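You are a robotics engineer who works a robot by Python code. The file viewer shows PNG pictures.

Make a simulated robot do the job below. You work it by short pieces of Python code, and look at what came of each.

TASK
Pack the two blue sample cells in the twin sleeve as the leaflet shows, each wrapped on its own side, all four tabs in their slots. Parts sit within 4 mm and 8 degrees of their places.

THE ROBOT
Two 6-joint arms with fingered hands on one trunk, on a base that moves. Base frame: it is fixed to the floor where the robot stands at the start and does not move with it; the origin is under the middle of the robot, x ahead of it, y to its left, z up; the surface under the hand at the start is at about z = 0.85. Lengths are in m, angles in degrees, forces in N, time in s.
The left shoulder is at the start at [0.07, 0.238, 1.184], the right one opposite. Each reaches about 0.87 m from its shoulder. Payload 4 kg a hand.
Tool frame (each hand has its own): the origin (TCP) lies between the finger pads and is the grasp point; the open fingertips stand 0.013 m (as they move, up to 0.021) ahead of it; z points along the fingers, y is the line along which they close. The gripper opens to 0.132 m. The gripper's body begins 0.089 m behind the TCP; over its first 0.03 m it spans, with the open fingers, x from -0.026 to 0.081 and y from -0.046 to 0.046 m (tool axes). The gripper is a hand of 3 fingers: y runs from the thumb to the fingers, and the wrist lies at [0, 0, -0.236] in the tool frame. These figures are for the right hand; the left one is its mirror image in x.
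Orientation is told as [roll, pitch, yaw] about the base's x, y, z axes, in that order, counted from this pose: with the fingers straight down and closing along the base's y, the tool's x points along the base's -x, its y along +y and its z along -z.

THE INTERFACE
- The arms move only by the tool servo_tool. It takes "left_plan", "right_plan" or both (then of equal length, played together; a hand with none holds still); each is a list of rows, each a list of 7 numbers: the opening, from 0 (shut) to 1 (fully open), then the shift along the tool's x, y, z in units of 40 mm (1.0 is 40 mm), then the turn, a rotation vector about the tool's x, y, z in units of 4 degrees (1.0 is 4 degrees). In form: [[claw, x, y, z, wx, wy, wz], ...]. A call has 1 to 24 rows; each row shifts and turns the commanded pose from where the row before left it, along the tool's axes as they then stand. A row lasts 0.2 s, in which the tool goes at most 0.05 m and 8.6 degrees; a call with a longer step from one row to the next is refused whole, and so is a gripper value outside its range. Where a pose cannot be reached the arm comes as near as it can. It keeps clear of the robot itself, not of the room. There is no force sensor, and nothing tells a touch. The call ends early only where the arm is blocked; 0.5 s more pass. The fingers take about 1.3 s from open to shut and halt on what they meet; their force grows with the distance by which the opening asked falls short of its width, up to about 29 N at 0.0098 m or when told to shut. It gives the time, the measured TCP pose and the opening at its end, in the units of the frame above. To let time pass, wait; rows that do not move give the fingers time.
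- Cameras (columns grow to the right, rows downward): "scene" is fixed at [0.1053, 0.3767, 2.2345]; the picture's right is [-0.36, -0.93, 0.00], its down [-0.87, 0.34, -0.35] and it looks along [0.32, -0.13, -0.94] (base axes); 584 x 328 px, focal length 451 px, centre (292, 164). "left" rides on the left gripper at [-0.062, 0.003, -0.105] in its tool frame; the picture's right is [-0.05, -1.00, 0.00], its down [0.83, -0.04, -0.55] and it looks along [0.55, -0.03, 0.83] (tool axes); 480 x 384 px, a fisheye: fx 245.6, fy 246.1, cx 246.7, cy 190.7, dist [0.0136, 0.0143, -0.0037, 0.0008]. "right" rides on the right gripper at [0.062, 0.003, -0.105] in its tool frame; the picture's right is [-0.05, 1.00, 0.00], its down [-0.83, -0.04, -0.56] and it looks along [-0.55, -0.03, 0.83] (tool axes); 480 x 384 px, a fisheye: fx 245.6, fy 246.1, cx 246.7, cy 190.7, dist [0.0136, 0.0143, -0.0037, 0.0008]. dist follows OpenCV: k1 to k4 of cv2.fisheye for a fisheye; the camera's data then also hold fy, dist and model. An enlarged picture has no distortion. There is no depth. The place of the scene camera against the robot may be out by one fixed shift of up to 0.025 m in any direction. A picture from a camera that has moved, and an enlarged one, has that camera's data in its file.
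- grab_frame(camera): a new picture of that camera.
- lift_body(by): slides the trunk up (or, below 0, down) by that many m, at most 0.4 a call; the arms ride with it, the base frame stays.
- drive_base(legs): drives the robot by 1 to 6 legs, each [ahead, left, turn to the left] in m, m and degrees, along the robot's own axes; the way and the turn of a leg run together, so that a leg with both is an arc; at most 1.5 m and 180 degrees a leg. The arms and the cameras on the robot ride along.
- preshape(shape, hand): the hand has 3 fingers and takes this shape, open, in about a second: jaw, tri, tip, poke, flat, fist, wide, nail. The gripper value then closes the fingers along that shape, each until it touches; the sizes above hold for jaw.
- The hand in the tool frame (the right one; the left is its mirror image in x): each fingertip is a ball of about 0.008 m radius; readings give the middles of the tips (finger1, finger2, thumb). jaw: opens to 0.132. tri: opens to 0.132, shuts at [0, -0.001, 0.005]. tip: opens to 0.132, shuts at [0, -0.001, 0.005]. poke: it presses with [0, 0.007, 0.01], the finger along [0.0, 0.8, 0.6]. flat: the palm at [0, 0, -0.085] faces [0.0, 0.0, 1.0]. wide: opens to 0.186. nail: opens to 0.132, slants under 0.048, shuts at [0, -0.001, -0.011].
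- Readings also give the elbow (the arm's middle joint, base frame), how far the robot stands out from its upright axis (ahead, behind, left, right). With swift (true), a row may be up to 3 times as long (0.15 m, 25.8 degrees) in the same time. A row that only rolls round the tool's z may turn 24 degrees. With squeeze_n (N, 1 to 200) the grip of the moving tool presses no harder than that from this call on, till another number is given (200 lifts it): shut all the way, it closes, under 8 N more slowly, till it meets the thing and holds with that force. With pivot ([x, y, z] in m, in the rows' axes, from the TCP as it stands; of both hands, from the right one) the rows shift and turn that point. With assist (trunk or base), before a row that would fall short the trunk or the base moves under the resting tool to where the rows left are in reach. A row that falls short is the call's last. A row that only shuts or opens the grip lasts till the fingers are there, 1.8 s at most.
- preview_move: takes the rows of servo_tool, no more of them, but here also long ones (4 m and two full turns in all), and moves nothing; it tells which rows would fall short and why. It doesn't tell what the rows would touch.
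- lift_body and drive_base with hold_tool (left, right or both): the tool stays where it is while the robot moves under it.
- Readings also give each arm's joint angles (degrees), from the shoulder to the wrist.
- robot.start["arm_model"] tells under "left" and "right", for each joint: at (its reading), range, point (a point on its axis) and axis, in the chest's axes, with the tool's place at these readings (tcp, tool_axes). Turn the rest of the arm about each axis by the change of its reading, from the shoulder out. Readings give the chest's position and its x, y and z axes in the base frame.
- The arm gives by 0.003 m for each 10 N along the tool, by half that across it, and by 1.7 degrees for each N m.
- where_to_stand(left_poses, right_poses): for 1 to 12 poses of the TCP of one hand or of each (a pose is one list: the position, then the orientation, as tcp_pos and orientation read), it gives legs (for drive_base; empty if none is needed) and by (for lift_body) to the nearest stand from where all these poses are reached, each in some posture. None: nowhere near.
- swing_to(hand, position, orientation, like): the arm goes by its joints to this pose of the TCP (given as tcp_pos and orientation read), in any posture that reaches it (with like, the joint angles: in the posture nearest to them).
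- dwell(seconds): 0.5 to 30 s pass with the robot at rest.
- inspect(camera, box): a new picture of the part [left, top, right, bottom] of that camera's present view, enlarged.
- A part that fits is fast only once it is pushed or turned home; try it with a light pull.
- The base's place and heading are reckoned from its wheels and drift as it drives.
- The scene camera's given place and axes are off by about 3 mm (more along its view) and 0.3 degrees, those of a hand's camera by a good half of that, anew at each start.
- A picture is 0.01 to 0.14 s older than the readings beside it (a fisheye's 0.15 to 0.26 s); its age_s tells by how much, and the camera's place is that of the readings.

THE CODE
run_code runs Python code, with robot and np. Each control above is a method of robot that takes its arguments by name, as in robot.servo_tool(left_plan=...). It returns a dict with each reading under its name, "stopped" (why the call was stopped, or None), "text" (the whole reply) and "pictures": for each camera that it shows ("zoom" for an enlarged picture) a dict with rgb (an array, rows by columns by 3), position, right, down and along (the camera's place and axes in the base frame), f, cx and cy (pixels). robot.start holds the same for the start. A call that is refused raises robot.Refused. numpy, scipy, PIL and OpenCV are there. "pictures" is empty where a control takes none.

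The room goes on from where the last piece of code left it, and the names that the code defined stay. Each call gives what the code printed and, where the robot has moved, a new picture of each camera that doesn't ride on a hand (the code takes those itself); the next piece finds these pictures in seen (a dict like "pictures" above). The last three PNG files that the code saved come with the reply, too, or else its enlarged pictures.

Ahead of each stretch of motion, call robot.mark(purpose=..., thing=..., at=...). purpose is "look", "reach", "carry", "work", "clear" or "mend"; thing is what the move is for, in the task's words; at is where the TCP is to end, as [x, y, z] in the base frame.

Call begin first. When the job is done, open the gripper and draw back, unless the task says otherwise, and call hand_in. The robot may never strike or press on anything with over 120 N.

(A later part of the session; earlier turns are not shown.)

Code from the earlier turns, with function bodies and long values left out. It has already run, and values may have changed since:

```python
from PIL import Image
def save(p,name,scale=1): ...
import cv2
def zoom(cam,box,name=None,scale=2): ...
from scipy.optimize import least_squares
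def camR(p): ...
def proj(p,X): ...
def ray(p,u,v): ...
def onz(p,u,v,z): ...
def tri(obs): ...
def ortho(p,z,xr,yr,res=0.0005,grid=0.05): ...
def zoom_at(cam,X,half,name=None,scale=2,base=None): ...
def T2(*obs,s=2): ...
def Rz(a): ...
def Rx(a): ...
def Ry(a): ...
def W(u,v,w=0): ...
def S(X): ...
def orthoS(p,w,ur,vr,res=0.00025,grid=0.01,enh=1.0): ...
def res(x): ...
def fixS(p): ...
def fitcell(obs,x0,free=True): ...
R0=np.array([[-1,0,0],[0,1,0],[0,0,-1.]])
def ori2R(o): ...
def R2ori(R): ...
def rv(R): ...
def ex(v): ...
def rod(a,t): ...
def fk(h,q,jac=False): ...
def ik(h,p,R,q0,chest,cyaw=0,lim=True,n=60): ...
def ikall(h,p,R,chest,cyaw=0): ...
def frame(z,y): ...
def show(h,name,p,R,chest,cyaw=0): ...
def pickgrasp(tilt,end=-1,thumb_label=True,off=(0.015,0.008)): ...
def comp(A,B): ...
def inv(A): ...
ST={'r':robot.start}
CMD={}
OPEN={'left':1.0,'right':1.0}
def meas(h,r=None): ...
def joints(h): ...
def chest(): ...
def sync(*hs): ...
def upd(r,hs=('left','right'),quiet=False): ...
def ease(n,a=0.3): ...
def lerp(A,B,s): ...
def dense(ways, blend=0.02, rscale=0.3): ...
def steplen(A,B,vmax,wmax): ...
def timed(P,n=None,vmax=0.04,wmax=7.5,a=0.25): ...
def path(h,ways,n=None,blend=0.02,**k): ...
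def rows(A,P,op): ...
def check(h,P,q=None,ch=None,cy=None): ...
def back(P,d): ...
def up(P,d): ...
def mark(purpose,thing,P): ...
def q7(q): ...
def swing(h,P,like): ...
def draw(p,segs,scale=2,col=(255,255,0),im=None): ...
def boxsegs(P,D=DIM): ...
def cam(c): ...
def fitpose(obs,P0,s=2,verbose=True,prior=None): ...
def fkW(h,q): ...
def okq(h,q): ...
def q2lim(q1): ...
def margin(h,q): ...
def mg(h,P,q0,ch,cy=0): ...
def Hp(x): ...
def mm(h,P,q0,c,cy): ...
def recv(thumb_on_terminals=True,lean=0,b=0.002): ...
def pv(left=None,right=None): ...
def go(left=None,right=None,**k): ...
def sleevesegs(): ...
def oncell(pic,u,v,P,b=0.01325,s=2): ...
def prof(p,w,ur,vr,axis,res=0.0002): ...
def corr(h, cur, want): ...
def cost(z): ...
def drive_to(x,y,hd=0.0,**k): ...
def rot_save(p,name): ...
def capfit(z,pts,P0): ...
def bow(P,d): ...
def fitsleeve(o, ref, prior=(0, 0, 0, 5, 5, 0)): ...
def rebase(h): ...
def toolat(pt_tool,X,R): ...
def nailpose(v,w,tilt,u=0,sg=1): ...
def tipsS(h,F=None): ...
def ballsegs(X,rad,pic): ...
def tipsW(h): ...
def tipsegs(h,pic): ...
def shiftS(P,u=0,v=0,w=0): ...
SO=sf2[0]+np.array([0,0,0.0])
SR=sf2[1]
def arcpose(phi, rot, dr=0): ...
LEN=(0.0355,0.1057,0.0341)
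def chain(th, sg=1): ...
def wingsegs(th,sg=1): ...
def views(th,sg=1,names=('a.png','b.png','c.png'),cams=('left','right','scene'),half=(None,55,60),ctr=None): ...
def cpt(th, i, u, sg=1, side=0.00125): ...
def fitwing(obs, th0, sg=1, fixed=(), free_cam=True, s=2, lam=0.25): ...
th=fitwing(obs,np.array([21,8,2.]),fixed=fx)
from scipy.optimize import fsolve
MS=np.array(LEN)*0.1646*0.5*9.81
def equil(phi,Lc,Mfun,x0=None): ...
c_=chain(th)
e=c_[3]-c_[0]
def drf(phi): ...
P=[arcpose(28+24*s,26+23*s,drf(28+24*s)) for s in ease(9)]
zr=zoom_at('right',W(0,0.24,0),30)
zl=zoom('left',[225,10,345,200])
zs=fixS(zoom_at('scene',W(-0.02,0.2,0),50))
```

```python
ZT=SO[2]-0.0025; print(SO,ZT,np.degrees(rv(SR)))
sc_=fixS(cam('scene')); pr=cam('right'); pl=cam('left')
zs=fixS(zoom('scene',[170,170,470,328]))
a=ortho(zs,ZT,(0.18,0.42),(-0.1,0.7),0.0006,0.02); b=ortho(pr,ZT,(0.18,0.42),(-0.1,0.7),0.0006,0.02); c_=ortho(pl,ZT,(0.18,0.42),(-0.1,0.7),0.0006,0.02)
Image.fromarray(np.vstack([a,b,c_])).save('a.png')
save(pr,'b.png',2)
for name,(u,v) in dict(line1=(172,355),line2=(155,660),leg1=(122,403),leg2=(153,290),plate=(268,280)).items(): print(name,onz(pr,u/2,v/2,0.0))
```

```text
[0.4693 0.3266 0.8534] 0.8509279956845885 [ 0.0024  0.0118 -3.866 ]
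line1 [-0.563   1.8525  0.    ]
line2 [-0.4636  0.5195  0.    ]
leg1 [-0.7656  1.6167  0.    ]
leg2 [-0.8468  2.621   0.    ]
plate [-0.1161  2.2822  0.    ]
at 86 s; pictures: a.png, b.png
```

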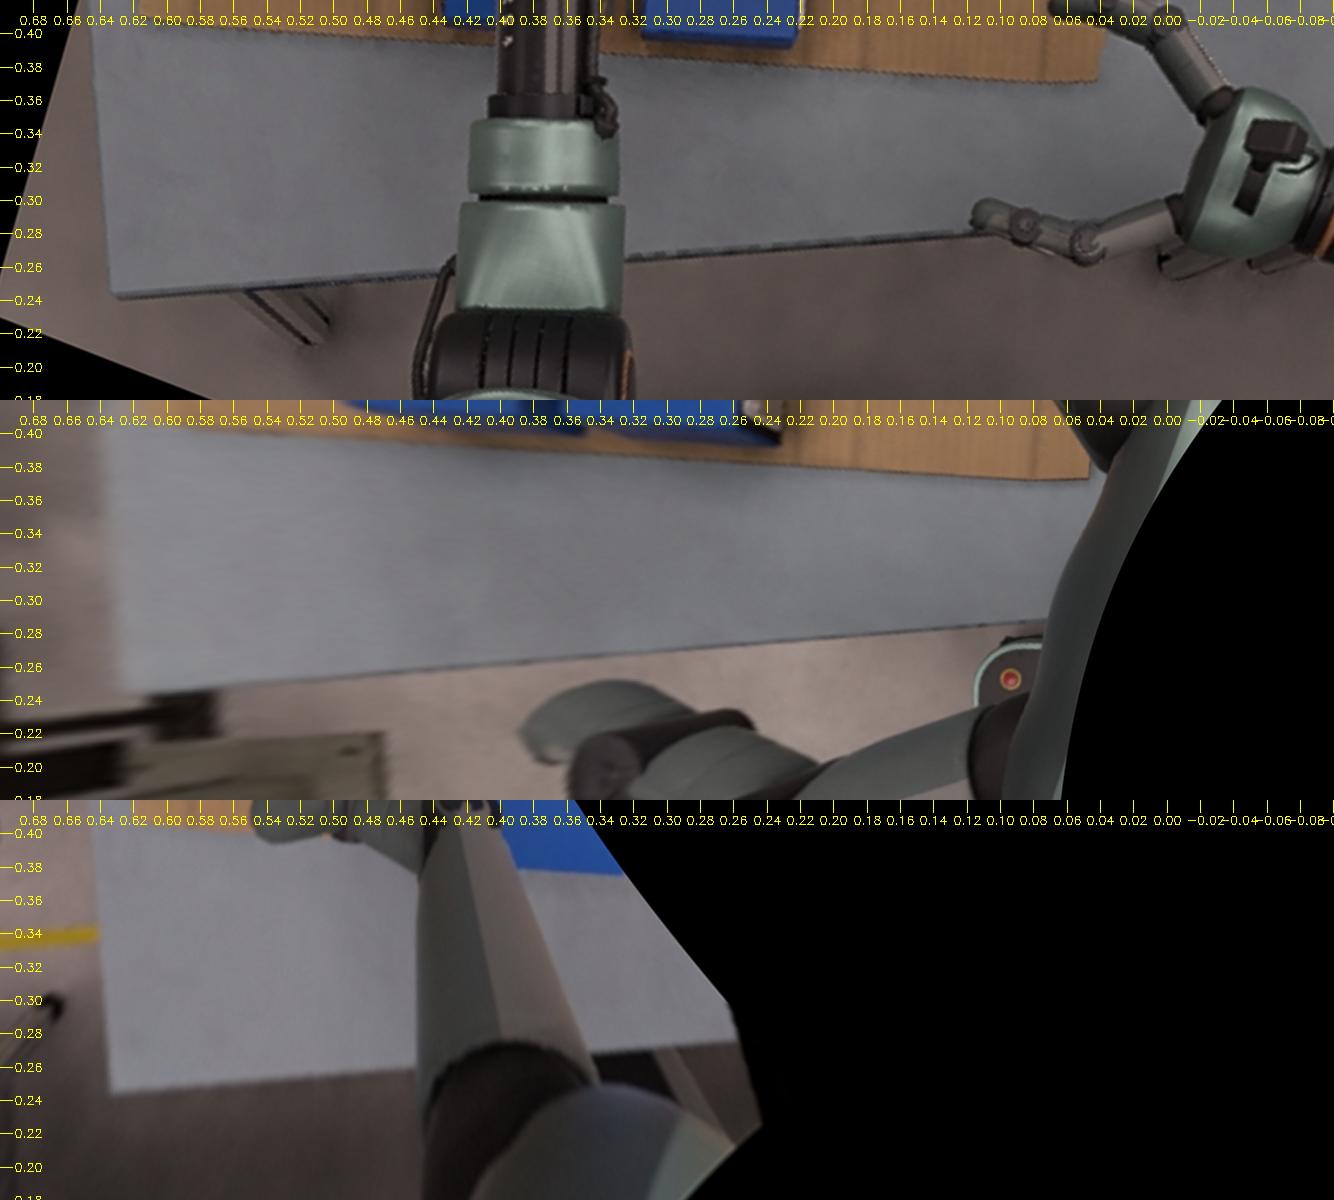

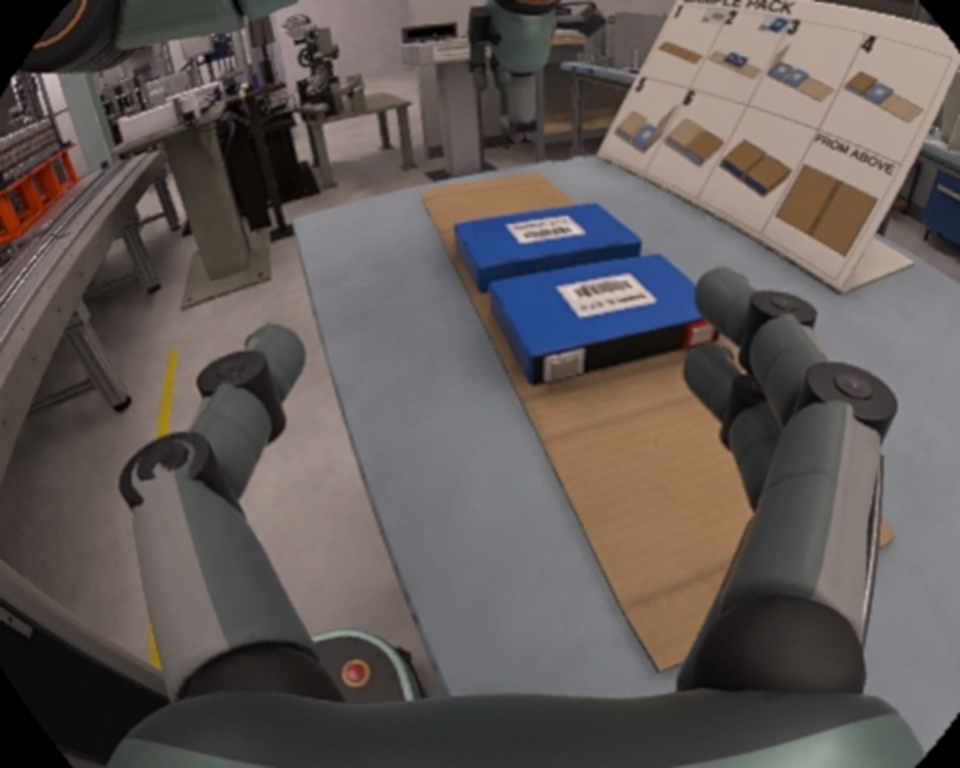

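```python
def flaptool(th,sg=1,s=0.0175,depth=0.012,F=None,gam=0):
    O,R_=F or (SO,SR); c_=chain(th,1); a=np.radians(np.sum(th)); d=np.array([np.cos(a),np.sin(a)]); n=np.array([-d[1],d[0]])
    p=c_[2]+s*d; D=R_@np.array([0,sg*d[0],d[1]]); N=R_@np.array([0,sg*n[0],n[1]]); U=R_[:,0]
    g=np.radians(gam); z=U*np.cos(g)-D*np.sin(g)
    return O+R_@np.array([-0.0808+depth,sg*p[0],p[1]])-0.005*z,frame(z,-N)
def thpath(keys,n=12):
    out=[np.array(keys[0],float)]
    for a,b in zip(keys[:-1],keys[1:]): out+=[np.array(a)+(np.array(b,float)-a)*(i+1)/n for i in range(n)]
    return out
FN=(np.array([0.321,0.342,SO[2]]),Rz(4.4))
keys=[(0,0,0),(20,15,5),(90,12,8),(90,25,115),(90,60,110)]
for bx in (-0.03,-0.10,-0.17):
  for by in (0.12,0.177):
    for z in (1.435,1.33):
      cc=np.array([bx+0.004,by,z]); P=[flaptool(t,1,F=FN) for t in thpath(keys,5)]
      sols=ikall('left',*P[0],cc)
      for q0,m in sols:
        Q=[];q=q0
        for B in P: q,e=ik('left',*B,q,cc,lim=False,n=20); Q.append(q)
        Q=np.array(Q); print(bx,by,z,'margin',[round(margin('left',q)) for q in Q[::5]],np.round(Q[0]),np.round(Q[10]),np.round(Q[-1]))
```

```text
-0.03 0.12 1.435 margin [-2, 6, 1, -31, -46] [ -21.   22.   30. -168.  -78.   19.] [ -58.   10.  106. -161.  -43. -119.] [ -45.   -3.   84. -177.  -51. -264.]
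-0.03 0.12 1.435 margin [5, -21, -63, -121, -136] [ -21.   22.   30.   12.   78. -161.] [ -58.   10.  106.   19.   43. -299.] [ -45.   -3.   84.    3.   51. -444.]
-0.03 0.12 1.33 margin [8, -1, -3, -35, -45] [ -50.   33.   77. -146.  -60.    6.] [ -71.   18.  129. -142.  -37. -135.] [ -59.   -5.  111. -180.  -38. -262.]
-0.03 0.12 1.33 margin [-1, -30, -72, -125, -135] [ -49.   33.   77.   34.   60. -174.] [ -71.   18.  129.   38.   37. -315.] [ -59.   -5.  111.   -0.   38. -443.]
-0.03 0.177 1.435 margin [-1, 4, -6, -31, -47] [ -28.   18.   44. -167.  -72.   12.] [ -57.   -3.  106. -177.  -41. -114.] [ -45.  -11.   82. -185.  -53. -265.]
-0.03 0.177 1.435 margin [2, -23, -61, -121, -137] [ -28.   18.   44.   13.   72. -168.] [ -57.   -3.  106.    3.   41. -294.] [ -45.  -11.   82.   -5.   53. -445.]
-0.03 0.177 1.33 margin [7, 0, -8, -26, -42] [ -51.   27.   84. -149.  -56.    0.] [ -70.   -5.  130. -180.  -31. -111.] [ -60.  -19.  109. -198.  -41. -256.]
-0.03 0.177 1.33 margin [-4, -32, -60, -116, -132] [ -51.   27.   84.   31.   56. -180.] [ -70.   -5.  129.    0.   31. -292.] [ -60.  -19.  109.  -18.   41. -436.]
-0.1 0.12 1.435 margin [-3, 6, 3, -32, -47] [ -15.   22.   32. -170.  -71.   19.] [ -48.   10.  106. -158.  -33. -122.] [ -37.   -3.   83. -176.  -44. -265.]
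-0.1 0.12 1.435 margin [5, -21, -65, -122, -137] [ -15.   22.   31.   10.   71. -161.] [ -48.   10.  106.   22.   33. -301.] [ -37.   -3.   83.    4.   44. -445.]
-0.1 0.12 1.33 margin [9, 4, 4, -38, -46] [ -42.   34.   78. -147.  -51.    5.] [ -59.   18.  129. -130.  -26. -147.] [ -50.   -5.  111. -179.  -29. -264.]
-0.1 0.12 1.33 margin [-1, -32, -77, -128, -136] [ -42.   34.   78.   33.   51. -175.] [ -59.   18.  129.   50.   26. -327.] [ -50.   -5.  111.    1.   29. -444.]
-0.1 0.177 1.435 margin [-2, 4, -6, -31, -47] [ -22.   18.   46. -168.  -64.   12.] [ -48.   -3.  106. -175.  -32. -116.] [ -37.  -11.   82. -183.  -45. -267.]
-0.1 0.177 1.435 margin [2, -24, -62, -121, -137] [ -22.   18.   45.   12.   64. -168.] [ -48.   -3.  106.    5.   32. -296.] [ -37.  -11.   82.   -3.   45. -447.]
-0.1 0.177 1.33 margin [8, 5, -7, -26, -42] [ -43.   27.   85. -149.  -48.   -1.] [ -58.   -5.  130. -179.  -19. -114.] [ -50.  -19.  109. -199.  -32. -255.]
-0.1 0.177 1.33 margin [-4, 5, 4, -3, -9] [-43.  27.  85.  31.  48. 179.] [-58.  -5. 130.   1.  19.  66.] [-50. -19. 109. -19.  32. -76.]
-0.17 0.12 1.435 margin [3, -20, -66, -123, -137] [  -4.   22.   24.    6.   68. -160.] [ -38.    9.  103.   24.   26. -304.] [ -28.   -3.   80.    5.   38. -446.]
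-0.17 0.12 1.33 margin [7, 10, 4, -42, -48] [ -32.   33.   76. -150.  -44.    7.] [ -45.   16.  126. -114.  -17. -163.] [ -39.   -5.  108. -176.  -21. -267.]
-0.17 0.12 1.33 margin [-1, -32, -85, -132, -138] [ -32.   33.   75.   30.   44. -173.] [ -45.   16.  126.   66.   17. -343.] [ -39.   -5.  108.    4.   21. -447.]
-0.17 0.177 1.435 margin [-3, 3, -4, -32, -48] [ -13.   18.   42. -171.  -60.   13.] [ -38.   -2.  103. -173.  -24. -118.] [ -28.  -11.   79. -181.  -39. -269.]
-0.17 0.177 1.435 margin [2, -23, -63, -122, -138] [ -13.   18.   41.    9.   60. -167.] [ -38.   -2.  103.    7.   24. -298.] [ -28.  -11.   79.   -1.   39. -449.]
-0.17 0.177 1.33 margin [7, 11, -3, -27, -43] [ -34.   26.   83. -151.  -40.   -0.] [ -45.   -4.  126. -170.   -8. -123.] [ -39.  -17.  106. -197.  -23. -258.]
-0.17 0.177 1.33 margin [-4, 11, 5, -2, -8] [-34.  26.  82.  29.  40. 180.] [-45.  -4. 126.  10.   8.  57.] [-39. -17. 106. -17.  23. -78.]
-0.17 0.177 1.33 margin [-4, -35, -65, -117, -133] [ -34.   26.   82.   29.   40. -180.] [ -45.   -4.  126.   10.    8. -303.] [ -39.  -17.  106.  -17.   23. -438.]
at 86 s; pictures: none, as the robot has not moved
```

```python
c,cy=chest(); F0=(SO.copy(),SR.copy())
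yo=0.054
# poses in the sleeve frame
RL=Ry(1.5)@Rx(-4)@Rz(76)@R0
DL=toolat([0,-yo-0.001,0.0042],np.array([0.0935,0.215,0.0050]),RL)
RR=Rx(24)@Rz(-90)@R0
tipsR=[np.array([s*0.012,yo,0.005]) for s in (1,-1)]; low=min(tipsR,key=lambda t:(RR@t)[2])
DR=toolat(low,np.array([0.0925,-0.243,0.0040]),RR)
for nm,D,ts in (('L',DL,[(0.012,yo,0.005),(-0.012,yo,0.005),(0,-yo-0.001,0.0042)]),('R',DR,[(0.012,yo,0.005),(-0.012,yo,0.005),(0,-yo-0.001,0.0042)])):
    print(nm,np.round([(D[0]+D[1]@np.array(t))*1000 for t in ts],1).tolist())
hovL=up(comp(F0,DL),0.02); hovR=up(comp(F0,DR),0.02)
n=14
PL=path('left',[hovL],n=n); PR=timed(bow(dense([CMD['right'],hovR]),[0,-0.03,0.02]),n=n)
check('left',PL); check('right',PR)
Fs=[lerp(F0,FN,s) for s in ease(12)]
check('left',PL+[comp(F,DL) for F in Fs]); check('right',PR+[comp(F,DR) for F in Fs])
print(max(np.linalg.norm(r_[4:])*4 for r_ in rows(CMD['left'],PL,0)),max(np.linalg.norm(r_[4:])*4 for r_ in rows(CMD['right'],PR,0)))
ok=pv(left=PL+[comp(F,DL) for F in Fs[::2]],right=PR+[comp(F,DR) for F in Fs[::2]])
```

```text
L [[-15.2, 229.6, 6.0], [-9.4, 252.9, 4.2], [93.5, 215.0, 5.0]]
R [[92.5, -221.1, 13.8], [92.5, -243.0, 4.0], [-16.5, -232.4, 9.6]]
left n 14 min margin 3 at 0 [ 16.  -6.  81. -44. -94.  84.] end [ 33.  16.  47.  17. -84. 151.] max dq 7.0 err 0.0000
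right n 14 min margin 2 at 13 [ 19.  -7.  69.  17. -85.   5.] end [ 19.  -7.  69.  17. -85.   5.] max dq 8.0 err 0.0000
left n 26 min margin 1 at 25 [ -7.  30.  90.  34. -85. 170.] end [ -7.  30.  90.  34. -85. 170.] max dq 7.0 err 0.0000
right n 26 min margin -3 at 25 [  0. -12.  88.  12. -90.  -4.] end [  0. -12.  88.  12. -90.  -4.] max dq 8.0 err 0.0000
7.969209039664513 5.557775216384569
left every row is in reach
right right hand would fall short: row 19, 20 (row 19: the arm would meet the robot's body; short by 0.024 m and 2.0 degrees; no clear posture reaches the last pose from here; it does with the base 0.071 m ahead and 0.071 to the left; it does with the tool turned by [10.0, 10.0, 4.0] degrees about the base axes; with assist the robot looks for a place from which the rows are in reach)
at 86 s; pictures: scene
```

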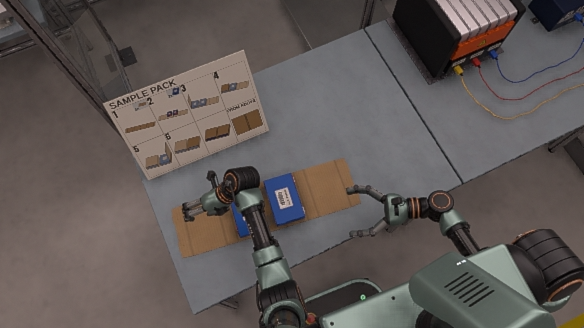

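```python
FN=(np.array([0.3215,0.335,SO[2]]),Rz(4.4))
RL=Ry(0.6)@Rz(66)@R0
DL=toolat([0,-yo-0.001,0.0042],np.array([0.0935,0.185,0.0050]),RL)
RR=Ry(-0.8)@Rx(29)@Rz(-90)@R0
DR=toolat(low,np.array([0.0925,-0.246,0.0040]),RR)
for nm,D,ts in (('L',DL,[(0.012,yo,0.005),(-0.012,yo,0.005),(0,-yo-0.001,0.0042)]),('R',DR,[(0.012,yo,0.005),(-0.012,yo,0.005),(0,-yo-0.001,0.0042)])):
    print(nm,np.round([(D[0]+D[1]@np.array(t))*1000 for t in ts],1).tolist())
hovL=up(comp(F0,DL),0.015); hovR=up(comp(F0,DR),0.015); n=14
PL=path('left',[hovL],n=n); PR=timed(bow(dense([CMD['right'],hovR]),[0,-0.03,0.02]),n=n)
Fs=[lerp(F0,FN,s) for s in ease(12)]
check('left',PL+[comp(F,DL) for F in Fs]); check('right',PR+[comp(F,DR) for F in Fs])
if pv(left=PL+[comp(F,DL) for F in Fs[1::2]],right=PR+[comp(F,DR) for F in Fs[1::2]]):
    mark('mend','twin sleeve, to draw it to the table edge',hovL)
    r=upd(robot.preshape(shape='jaw',hand='left'),('left',)); OPEN['left']=1.0
    r=go(left=PL,right=PR,lo=np.linspace(0.97,0.7,n),ro=np.linspace(0.79,0.7,n))
    print(tipsS('left'),tipsS('right'))
    pl=cam('left'); Image.fromarray(draw(pl,wingsegs((0,0,0))+tipsegs('left',pl))).save('a.png')
    pr=cam('right'); Image.fromarray(draw(pr,wingsegs((0,0,0),-1)+tipsegs('right',pr))).save('b.png')
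```

```text
L [[-11.0, 218.4, 5.3], [-1.2, 240.3, 5.2], [93.5, 185.0, 5.0]]
R [[92.3, -225.0, 15.6], [92.5, -246.0, 4.0], [-16.6, -235.9, 9.0]]
left n 26 min margin 3 at 0 [ 16.  -6.  81. -44. -94.  84.] end [ -6.  23.  94.  23. -88. 162.] max dq 7.0 err 0.0000
right n 26 min margin 2 at 25 [ -0.  -7.  87.  22. -89.  -5.] end [ -0.  -7.  87.  22. -89.  -5.] max dq 8.0 err 0.0000
left every row is in reach
right every row is in reach
t 86.9 stopped: None chest [-0.0275, 0.1773, 1.4356]
  left [0.483  0.5203 0.9643] [38.9, -0.1, -3.4] w 0.1299 err mm [-0.8 -1.6 -1.3] deg [-0.1  0.2  0.2] q [ 16.  -6.  82. -45. -94.  83.]
t 90.2 stopped: None chest [-0.0256, 0.1793, 1.4351]
  left [0.5244 0.5292 0.8749] [0.5, 0.4, 62.4] w 0.0911 err mm [-2.1 -1.4 -3.3] deg [-0.2  0.   0.3] q [ 29.  12.  55.  11. -85. 145.]
  right [0.4925 0.0877 0.8818] [1.1, 28.9, -93.5] w 0.0922 err mm [ 0.9  1.1 -0. ] deg [-0.1 -0.2 -0.2] q [ 18.  -4.  69.  25. -83.   3.]
[[ -3.2586 238.3     17.2505]
 [-13.3106 216.9368  17.0192]
 [ 91.7682 183.6226  16.5033]] [[  92.4344 -223.8381   30.5891]
 [  93.0683 -245.3458   19.0689]
 [ -15.2998 -234.1652   24.0246]]
at 90 s; pictures: scene, a.png, b.png
```

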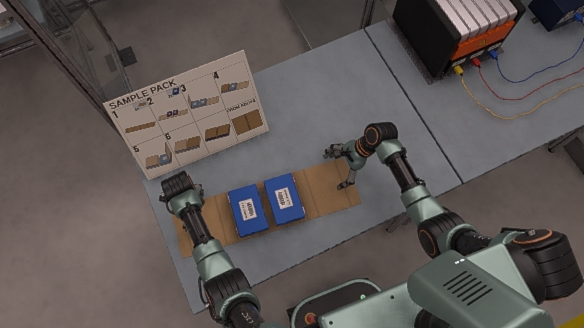

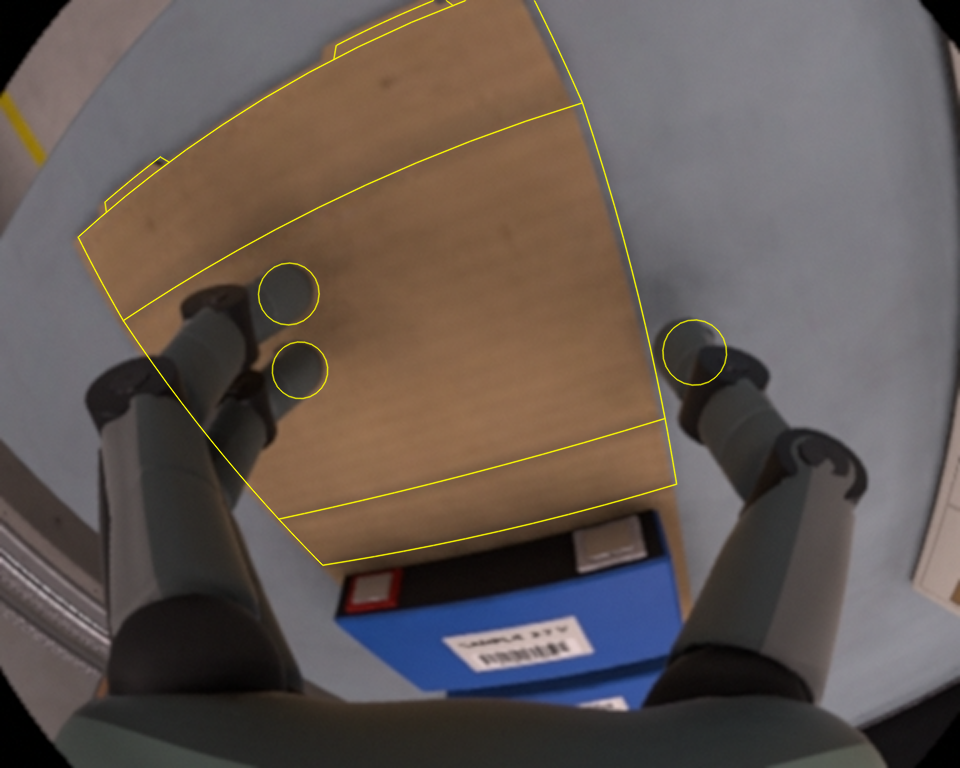

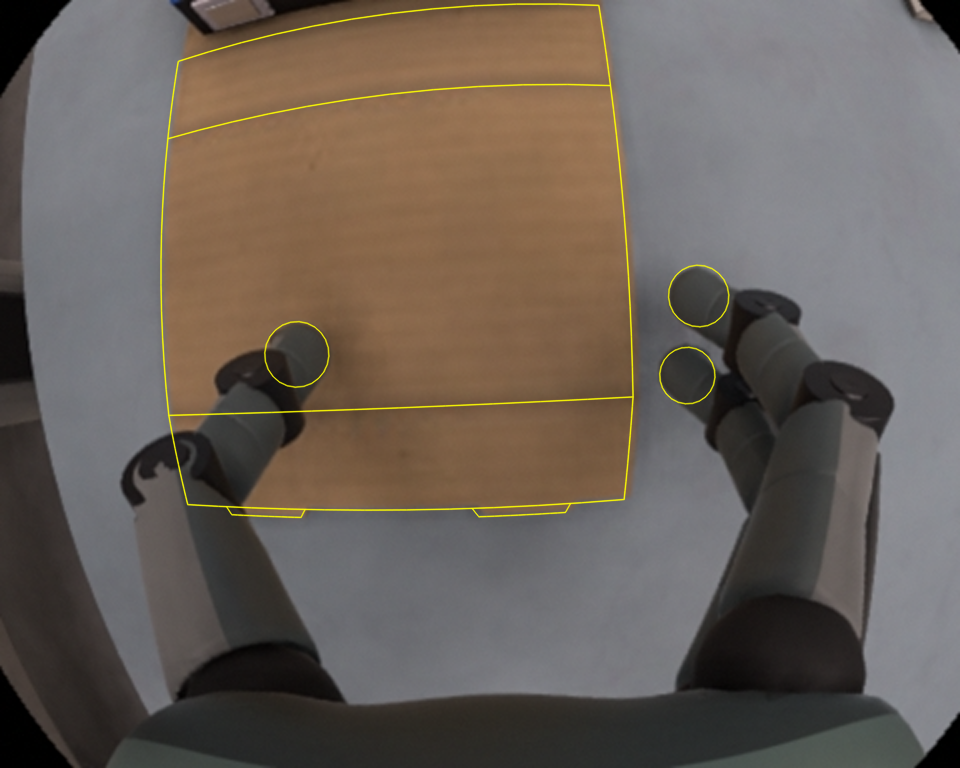

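```python
from scipy.ndimage import map_coordinates
MOUNT={'left':(np.array([-0.062,0.003,-0.105]),None),'right':(np.array([0.062,0.003,-0.105]),None)}
def brownness(rgb):
    f=cv2.GaussianBlur(rgb.astype(np.float32),(0,0),0.7); return (f[...,0]-f[...,2])/(f.sum(2)+30)*3
def edgepts(p,A,B,inward,n=25,reach=0.005):
    # find the board's outline across the segment A-B; returns pixel positions
    Bn=brownness(p['rgb']); out=[]; H_,W_=Bn.shape
    for s in np.linspace(0.06,0.94,n):
        X=A+(B-A)*s; t=np.linspace(-reach,reach,61); uv=proj(p,X+t[:,None]*inward)
        if uv.min()<2 or uv[:,0].max()>W_-3 or uv[:,1].max()>H_-3: continue
        g=map_coordinates(Bn,[uv[:,1]-0.5,uv[:,0]-0.5],order=1); lo,hi=np.median(g[:8]),np.median(g[-8:])
        if hi<0.3 or lo>0.16: continue
        k=np.where(g>(lo+hi)/2)[0][0]
        if k==0: continue
        f=((lo+hi)/2-g[k-1])/(g[k]-g[k-1]); out.append(uv[k-1]+(uv[k]-uv[k-1])*f)
    return out
def fitflat(p,sg,prior=(0,0,0,5,5,0)):
    E=[((.0823,.15),(.0823,.25),(-1,0)),((-.0823,.15),(-.0823,.25),(1,0)),((-.027,.2873),(.027,.2873),(0,-1)),((-.078,.2873),(-.063,.2873),(0,-1)),((.063,.2873),(.078,.2873),(0,-1))]
    L=[]
    for a,b,i in E:
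        a=np.array([a[0],sg*a[1],0]); b=np.array([b[0],sg*b[1],0])
        for uv in edgepts(p,W(*a),W(*b),SR@np.array([i[0],sg*i[1],0])): L.append((ray(p,*uv),a,b))
    ref=W(0,sg*0.2,0)
    def fr(x): dR=ex(np.radians(x[3:])); return ref+x[:3]/1000+dR@(SO-ref),dR@SR
    def res(x):
        O,R_=fr(x); o=[]
        for d,a,b in L:
            A=O+R_@a; n=np.cross(R_@(b-a),d); o.append((A-p['position'])@n/np.linalg.norm(n)*1000)
        return np.r_[o,x*np.array(prior)]
    so=least_squares(res,np.zeros(6),loss='soft_l1',f_scale=0.3); print(len(L),'shift',np.round(so.x,2),'rms',np.round(np.median(np.abs(so.fun)),2)); return fr(so.x)
def toolfromcam(h,p):
    R=meas(h)[1]; return p['position']-R@MOUNT[h][0],R
for h,p,sg in (('left',pl,1),('right',pr,-1)):
    F=fitflat(p,sg); T=toolfromcam(h,p); print(h,(T[0]-meas(h)[0])*1000)
    print(np.round([(T[0]+T[1]@np.array(t)-F[0])@F[1]*1000 for t in ST['r'][h+'_fingertips']],1))
```

```text
82 shift [-2.08  1.1  -1.34 -0.01 -0.01  0.41] rms 0.06
left [-0.8168 -0.0584  1.3132]
[[ -1.7 237.2  19.9]
 [-11.9 215.9  19.7]
 [ 93.  181.9  19.1]]
100 shift [ 1.69  0.73 -0.75 -0.04  0.    0.16] rms 0.05
right [-0.1965 -0.1491  1.0792]
[[  90.5 -225.1   32.4]
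 [  91.1 -246.6   20.9]
 [ -17.2 -235.1   25.8]]
at 90 s; pictures: none, as the robot has not moved
```

```python
dL=up(CMD['left'],-0.0145); dR=up(CMD['right'],-0.0167)
relL=comp(inv(F0),dL); relR=comp(inv(F0),dR)
relL=(relL[0]+np.array([-0.0045,0,0]),relL[1]); relR=(relR[0]+np.array([-0.004,0,0]),relR[1])
PL=path('left',[dL],n=3); PR=path('right',[dR],n=3)
ss=ease(17)
for i,s in enumerate(ss):
    F=lerp(F0,FN,s); k=min(1,(i+1)/2)
    PL.append(comp(F,lerp(comp(inv(F0),dL),relL,k))); PR.append(comp(F,lerp(comp(inv(F0),dR),relR,k)))
if pv(left=PL,right=PR):
    mark('carry','twin sleeve, to the table edge',PL[-1])
    r=go(left=PL,right=PR); print(r['left_fingertips'],r['right_fingertips'])
    SO,SR=FN[0].copy(),FN[1].copy()
    pl=cam('left'); Image.fromarray(draw(pl,wingsegs((0,0,0))+tipsegs('left',pl))).save('a.png')
    pr=cam('right'); Image.fromarray(draw(pr,wingsegs((0,0,0),-1)+tipsegs('right',pr))).save('b.png')
    zs=fixS(zoom_at('scene',W(0,0),60)); Image.fromarray(draw(zs,sleevesegs())).save('c.png')
```

```text
left every row is in reach
right every row is in reach
t 94.7 stopped: None chest [-0.0276, 0.1771, 1.4351]
  left [0.3446 0.5413 0.8651] [-0.7, 0.4, 70.7] w 0.0922 err mm [ 0.3 -3.4  1.4] deg [-0.6 -1.1  0.3] q [ -8.  24.  97.  24. -87. 163.]
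  right [0.3784 0.1002 0.8704] [2.1, 28.8, -85.2] w 0.0935 err mm [ 4.4 -0.2  5.2] deg [-0.1 -1.1 -0.6] q [ -1.  -7.  90.  22. -89.  -5.]
[[-0.0119, 0.0554, 0.0057], [0.0118, 0.0544, 0.005], [-0.0003, -0.055, 0.0039]] [[0.0123, 0.0537, 0.0053], [-0.0118, 0.056, 0.0045], [-0.0003, -0.056, 0.0043]]
at 95 s; pictures: scene, a.png, b.png, c.png
```

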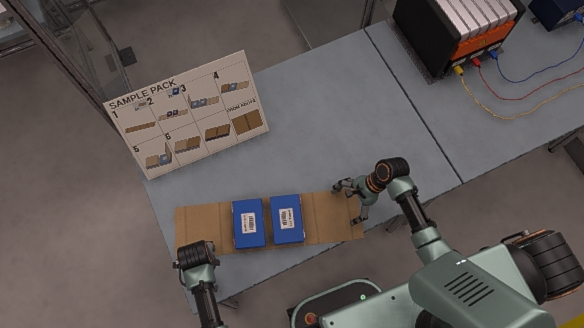

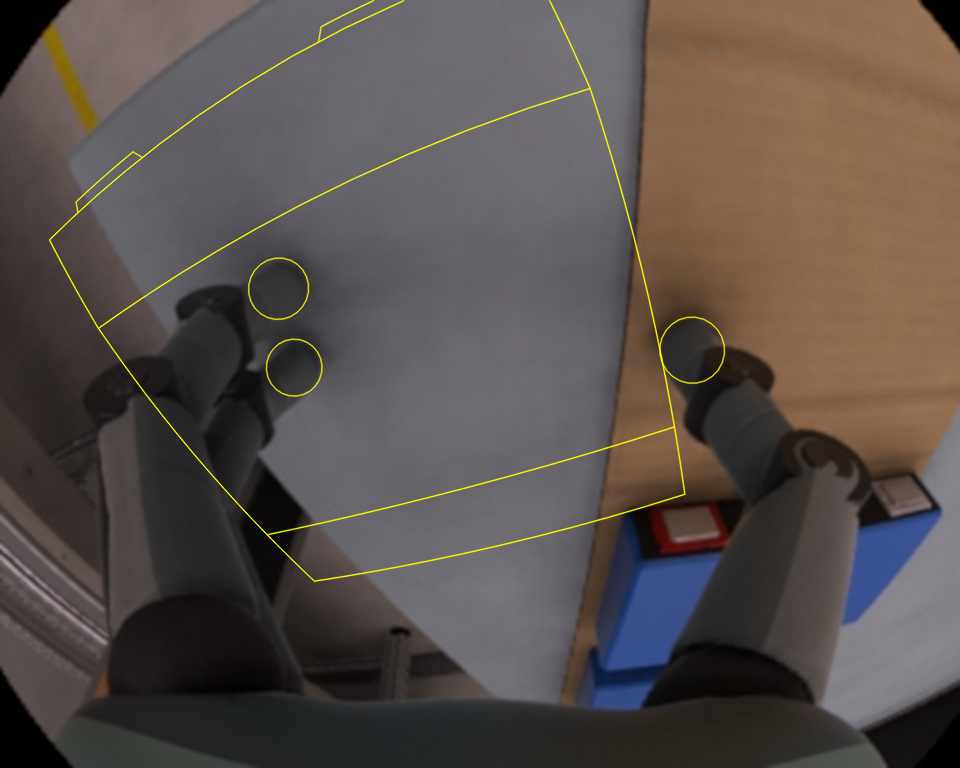

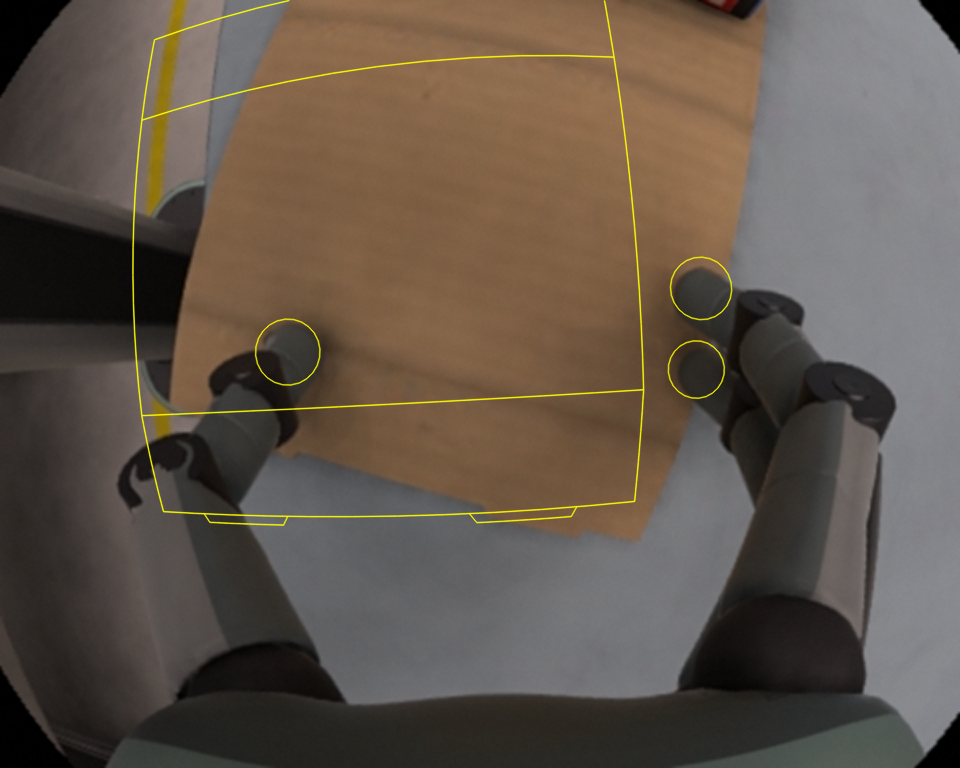

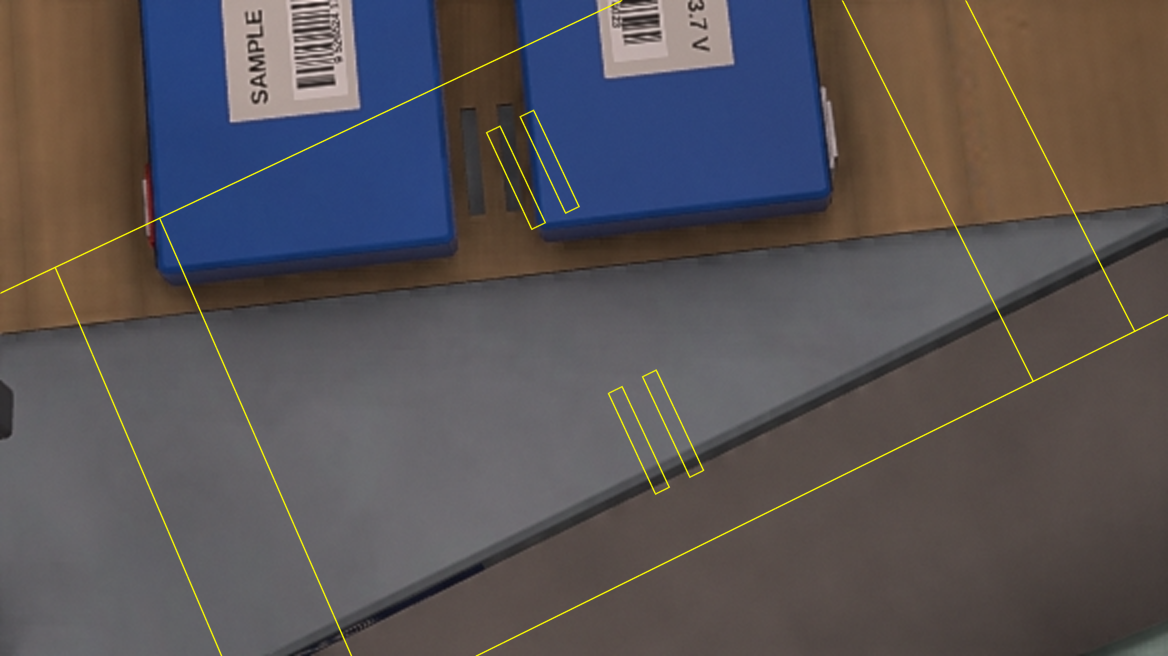

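```python
zs=fixS(zoom('scene',[215,185,325,260])); save(zs,'a.png',2)
zw=fixS(zoom('scene',[160,165,390,295])); save(zw,'b.png',2)
```

```text
at 95 s; pictures: a.png, b.png
```

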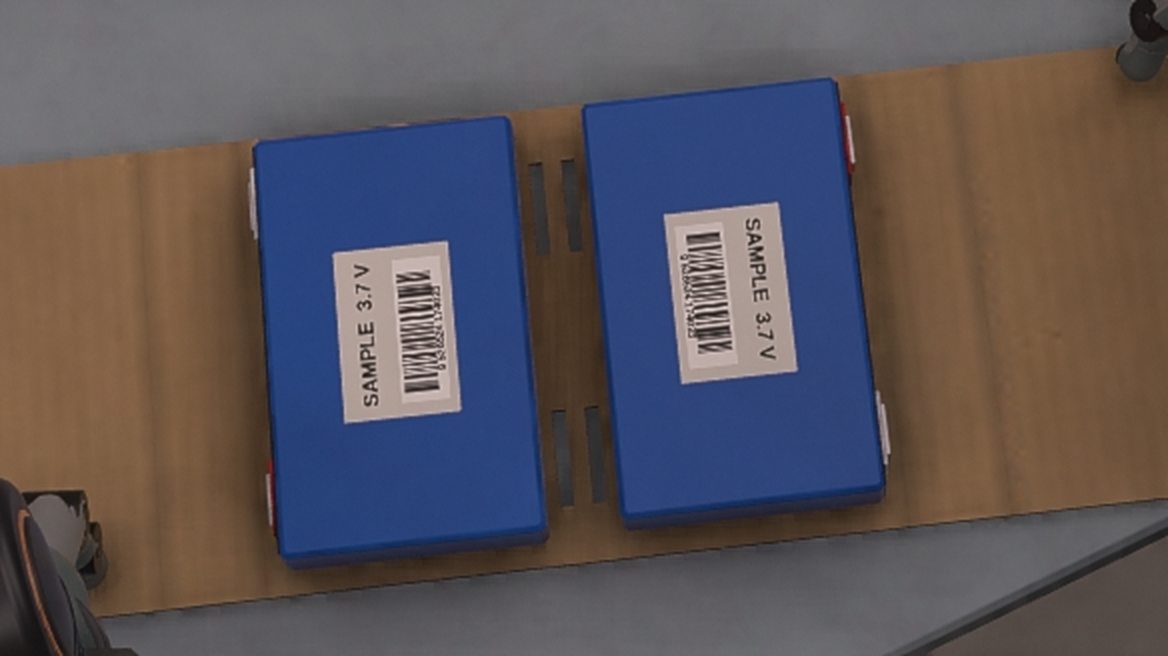

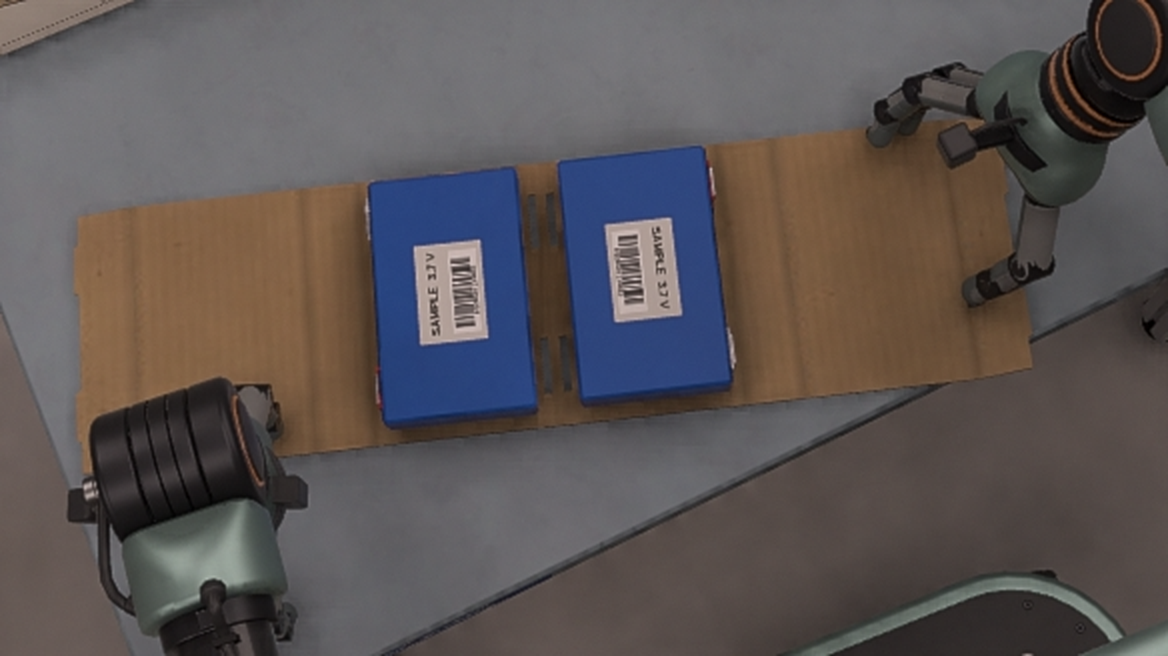

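```python
SLC=[(62.1,8.2),(62.1,3.5),(28.2,8.2),(28.2,3.5),(62.1,-3.5),(62.1,-8.2),(28.2,-3.5),(28.2,-8.2),(-28.2,8.2),(-28.2,3.5),(-62.1,8.2),(-62.1,3.5),(-28.2,-3.5),(-28.2,-8.2),(-62.1,-3.5),(-62.1,-8.2)]
px=[(528,163),(541,162),(537,255),(550,254),(560,160),(573,159),(570,252),(583,251),(552,411),(565,410),(561,507),(574,505),(584,407),(598,406),(594,503),(607,502)]
o=[(zs,*a,(*b,0)) for a,b in zip(px,SLC)]+[(zw,77,218,(79.3,287.3,0)),(zw,1031,367,(-79.3,-287.3,0))]
SO,SR=fitpose(o,(np.array([0.41,0.325,0.8534]),Rz(-15)),prior=[0,0,5,5,5,0]); print(SO,np.degrees(rv(SR)))
for nm,pts in (('left',[(333,253),(447,241),(345,423),(461,410)]),('right',[(664,214),(778,202),(681,384),(797,371)])):
    X=np.array([S(onz(zs,u/2,v/2,SO[2]+0.0265)) for u,v in pts])*1000; d=X[:2].mean(0)-X[2:].mean(0); print(nm,X.mean(0),np.degrees(np.arctan2(d[1],d[0])))
F0=(SO.copy(),SR.copy()); print(tipsS('left'),tipsS('right'))
FN=(np.array([0.3215,0.335,SO[2]]),Rz(4.4))
# nail hooks in the sleeve frame: left with the thumb nail, right with a finger nail
RL=Rz(-20)@Ry(9)@Rz(90)@R0
DL=toolat([0,-0.0308,-0.0118],np.array([0.0823+0.012,0.19,0.0065]),RL)
RR=Rx(27)@Ry(12)@Rz(-90)@R0
tR=[np.array([s*0.012,0.029,-0.0108]) for s in (1,-1)]; low=min(tR,key=lambda t:(RR@t)[2])
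DR=toolat(low,np.array([0.0823+0.012,-0.243,0.0065]),RR)
for nm,D in (('L',DL),('R',DR)): print(nm,np.round([(D[0]+D[1]@np.array(t))*1000 for t in (tR[0],tR[1],(0,-0.0308,-0.0118))],1).tolist())
c,cy=chest()
for F in (F0,FN): print(mg('left',comp(F,DL),joints('left'),c,cy),mg('right',comp(F,DR),joints('right'),c,cy))
```

```text
shift [ 8.07 12.98  0.    0.02 -0.03  0.15] res [0.5 0.3 0.2 0.1 0.3 0.2 0.2 0.2 0.2 0.2 0.3 0.1 0.2 0.1 0.2 0.3 0.2 0.4]
[0.4181 0.338  0.8534] [  0.0196  -0.0298 -14.8542]
left [ 0.1869 58.2975 26.4763] -0.236716678349133
right [  0.9232 -58.5469  26.5233] -0.27450244378998234
[[-177.376   193.7971    5.2439]
 [-178.224   170.0974    6.1315]
 [ -68.2343  173.6999    8.4302]] [[  69.178  -210.2238   20.0598]
 [  78.5563 -229.7545    9.2275]
 [ -30.8758 -256.1394   11.4085]]
L [[34.5, 199.0, 14.9], [42.8, 221.5, 14.9], [94.3, 190.0, 6.5]]
R [[94.3, -221.6, 17.4], [94.3, -243.0, 6.5], [36.0, -238.4, 23.9]]
(np.float64(3.3), array([ 44.,   7.,  25.,  -0., -76., 140.])) (np.float64(3.2), array([ 11.,  -6.,  73.,  23., -89.,  12.]))
(np.float64(5.1), array([  4.,  17.,  82.,  14., -95., 162.])) (np.float64(0.4), array([ 15.,  -9.,  67.,  18., -96.,  -4.]))
at 95 s; pictures: none, as the robot has not moved
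```

```python
FN=(np.array([0.3215,0.331,SO[2]]),Rz(4.4))
RR=Rx(29)@Ry(12)@Rz(-90)@R0; low=min(tR,key=lambda t:(RR@t)[2])
DR=toolat(low,np.array([0.0823+0.012,-0.243,0.0065]),RR)
hovL=up(comp(F0,DL),0.018); hovR=up(comp(F0,DR),0.018)
print(mg('right',comp(FN,DR),joints('right'),c,cy),mg('right',hovR,joints('right'),c,cy))
uL=up(CMD['left'],0.03); uR=up(CMD['right'],0.035); uR=(uR[0]+np.array([0,-0.012,0]),uR[1])
mark('mend','twin sleeve, to draw it to the table edge',hovL)
r=go(left=path('left',[uL],n=3),right=path('right',[uR],n=3))
upd(robot.preshape(shape='nail',hand='left'),quiet=True); upd(robot.preshape(shape='nail',hand='right'),quiet=True); OPEN.update(left=1.,right=1.)
n=11
PL=timed(bow(dense([CMD['left'],hovL]),[0,0,0.012]),n=n); PR=path('right',[hovR],n=n)
if pv(left=PL,right=PR):
    r=go(left=PL,right=PR,lo=np.interp(np.arange(n),[0,6,n-1],[0.85,0.33,0.33]),ro=np.interp(np.arange(n),[0,6,n-1],[0.85,0.33,0.33]))
    print(r['left_fingertips'],r['right_fingertips'])
    pl=cam('left'); Image.fromarray(draw(pl,wingsegs((0,0,0))+tipsegs('left',pl))).save('a.png')
    pr=cam('right'); Image.fromarray(draw(pr,wingsegs((0,0,0),-1)+tipsegs('right',pr))).save('b.png')
    for h,p,sg in (('left',pl,1),('right',pr,-1)):
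        F=fitflat(p,sg); T=toolfromcam(h,p)
        print(np.round([(T[0]+T[1]@np.array(t)-F[0])@F[1]*1000 for t in ST['r'][h+'_fingertips']],1))
```

```text
(np.float64(1.8), array([ 15.,  -7.,  67.,  21., -96.,  -5.])) (np.float64(3.9), array([ 10.,  -5.,  77.,  26., -92.,  13.]))
t 96.5 stopped: None chest [-0.029, 0.1791, 1.4353]
  left [0.342  0.5424 0.8921] [0.6, 0.7, 70.6] w 0.0921 err mm [-2.3 -2.3 -1.6] deg [-0.4  0.2  0.2] q [ -8.  26. 101.  26. -93. 165.]
  right [0.3754 0.0888 0.9002] [0.7, 28.7, -85.3] w 0.0907 err mm [1.4 0.4 0. ] deg [-0.3  0.2 -0. ] q [ -1.  -6.  95.  23. -95.  -3.]
left every row is in reach
right every row is in reach
t 101.0 stopped: None chest [-0.0263, 0.1788, 1.4346]
  left [0.53   0.5151 0.8676] [8.9, 0.2, 55.5] w 0.0406 err mm [-1.4 -0.8 -3.6] deg [-0.2  0.1  0.4] q [ 38.   8.  38.   0. -84. 140.]
  right [0.4214 0.1002 0.8802] [-12.2, 28.6, -105.0] w 0.0395 err mm [0.8 1.2 0.5] deg [-0.4  0.3 -0. ] q [ 10.  -5.  78.  26. -92.  13.]
[[-0.0113, 0.0269, -0.0101], [0.0131, 0.0282, -0.0114], [0.0009, -0.0311, -0.0127]] [[0.0113, 0.0262, -0.0117], [-0.0114, 0.0269, -0.0116], [-0.0002, -0.0292, -0.0123]]
77 shift [-2.79  0.57  0.03  0.02  0.   -1.51] rms 0.05
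[[ 44.  218.5  29.7]
 [ 35.3 195.7  31.3]
 [ 95.  188.9  23.3]]
30 shift [ 48.8   54.4  146.79  -0.     0.    -1.29] rms 0.0
[[  61.9 -285.8 -108.6]
 [  62.9 -305.6 -119.7]
 [   8.2 -302.9 -103.3]]
at 101 s; pictures: scene, a.png, b.png
```

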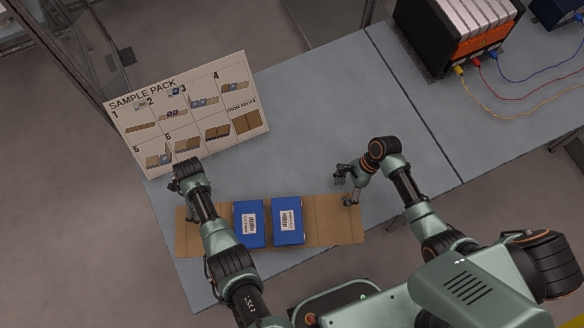

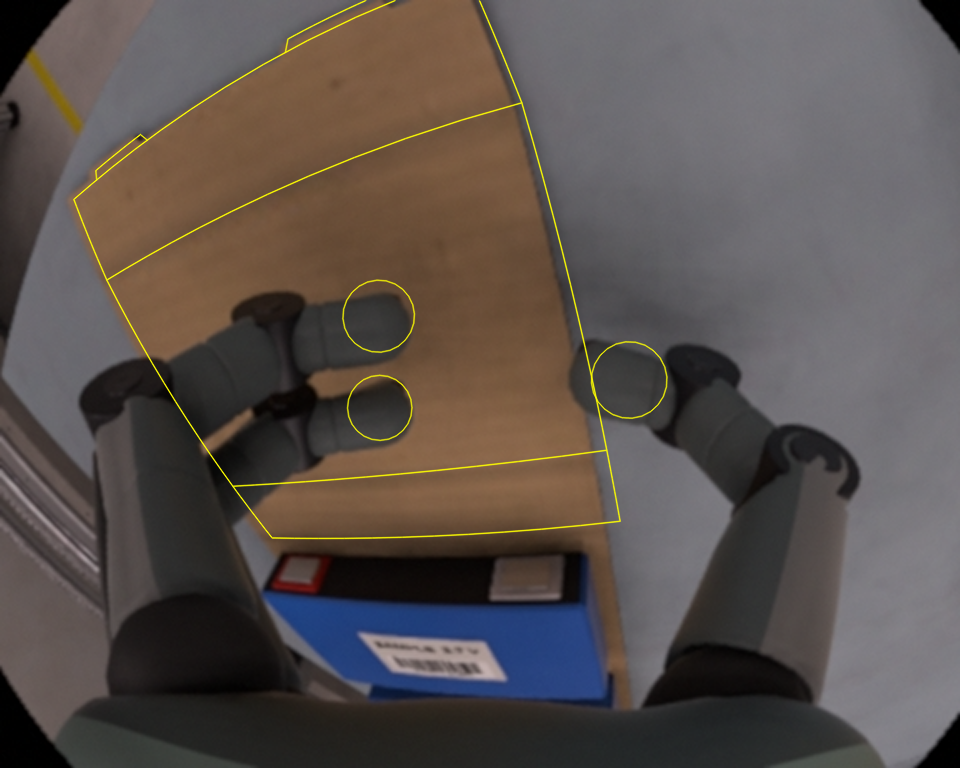

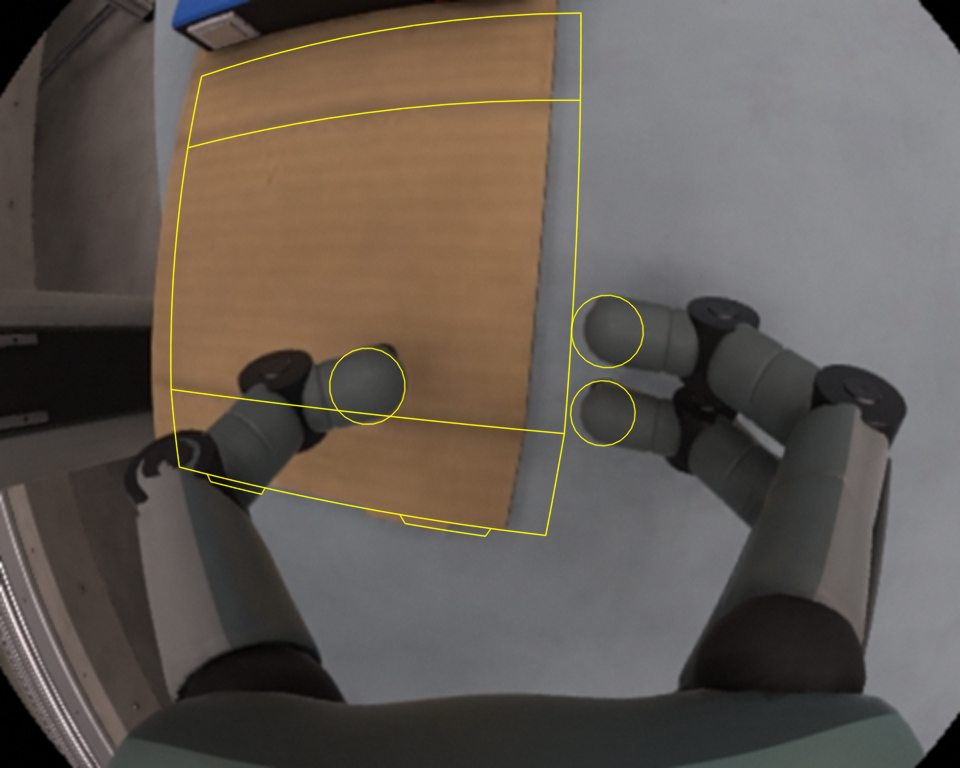

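```python
SO,SR=fitflat(pl,1); Fl=(SO.copy(),SR.copy())
Fr=fitflat(pr,-1); SO,SR=Fr; Fr=fitflat(pr,-1)
print(Fl[0],np.degrees(rv(Fl[1])),Fr[0],np.degrees(rv(Fr[1])))
for h,p,F in (('left',pl,Fl),('right',pr,Fr)):
    T=toolfromcam(h,p); print(np.round([(T[0]+T[1]@np.array(t)-F[0])@F[1]*1000 for t in ST['r'][h+'_fingertips']],1))
SO,SR=lerp(Fl,Fr,0.5); F0=(SO.copy(),SR.copy())
zw=fixS(zoom('scene',[160,165,390,295])); Image.fromarray(draw(zw,sleevesegs())).save('a.png')
```

```text
77 shift [-2.79  0.57  0.03  0.02  0.   -1.51] rms 0.05
90 shift [ 3.55  1.85  1.1  -0.46  0.06 -0.06] rms 0.05
85 shift [-0.09 -0.15 -0.63 -0.09  0.05  0.02] rms 0.06
[0.4102 0.34   0.8534] [  0.035   -0.0237 -16.3606] [0.4138 0.3416 0.8519] [ -0.529    0.006  -16.4044]
[[ 44.  218.5  29.7]
 [ 35.3 195.7  31.3]
 [ 95.  188.9  23.3]]
[[ 104.3 -222.1   37.4]
 [ 105.5 -241.8   26.1]
 [  50.7 -239.4   42.6]]
at 101 s; pictures: a.png
```

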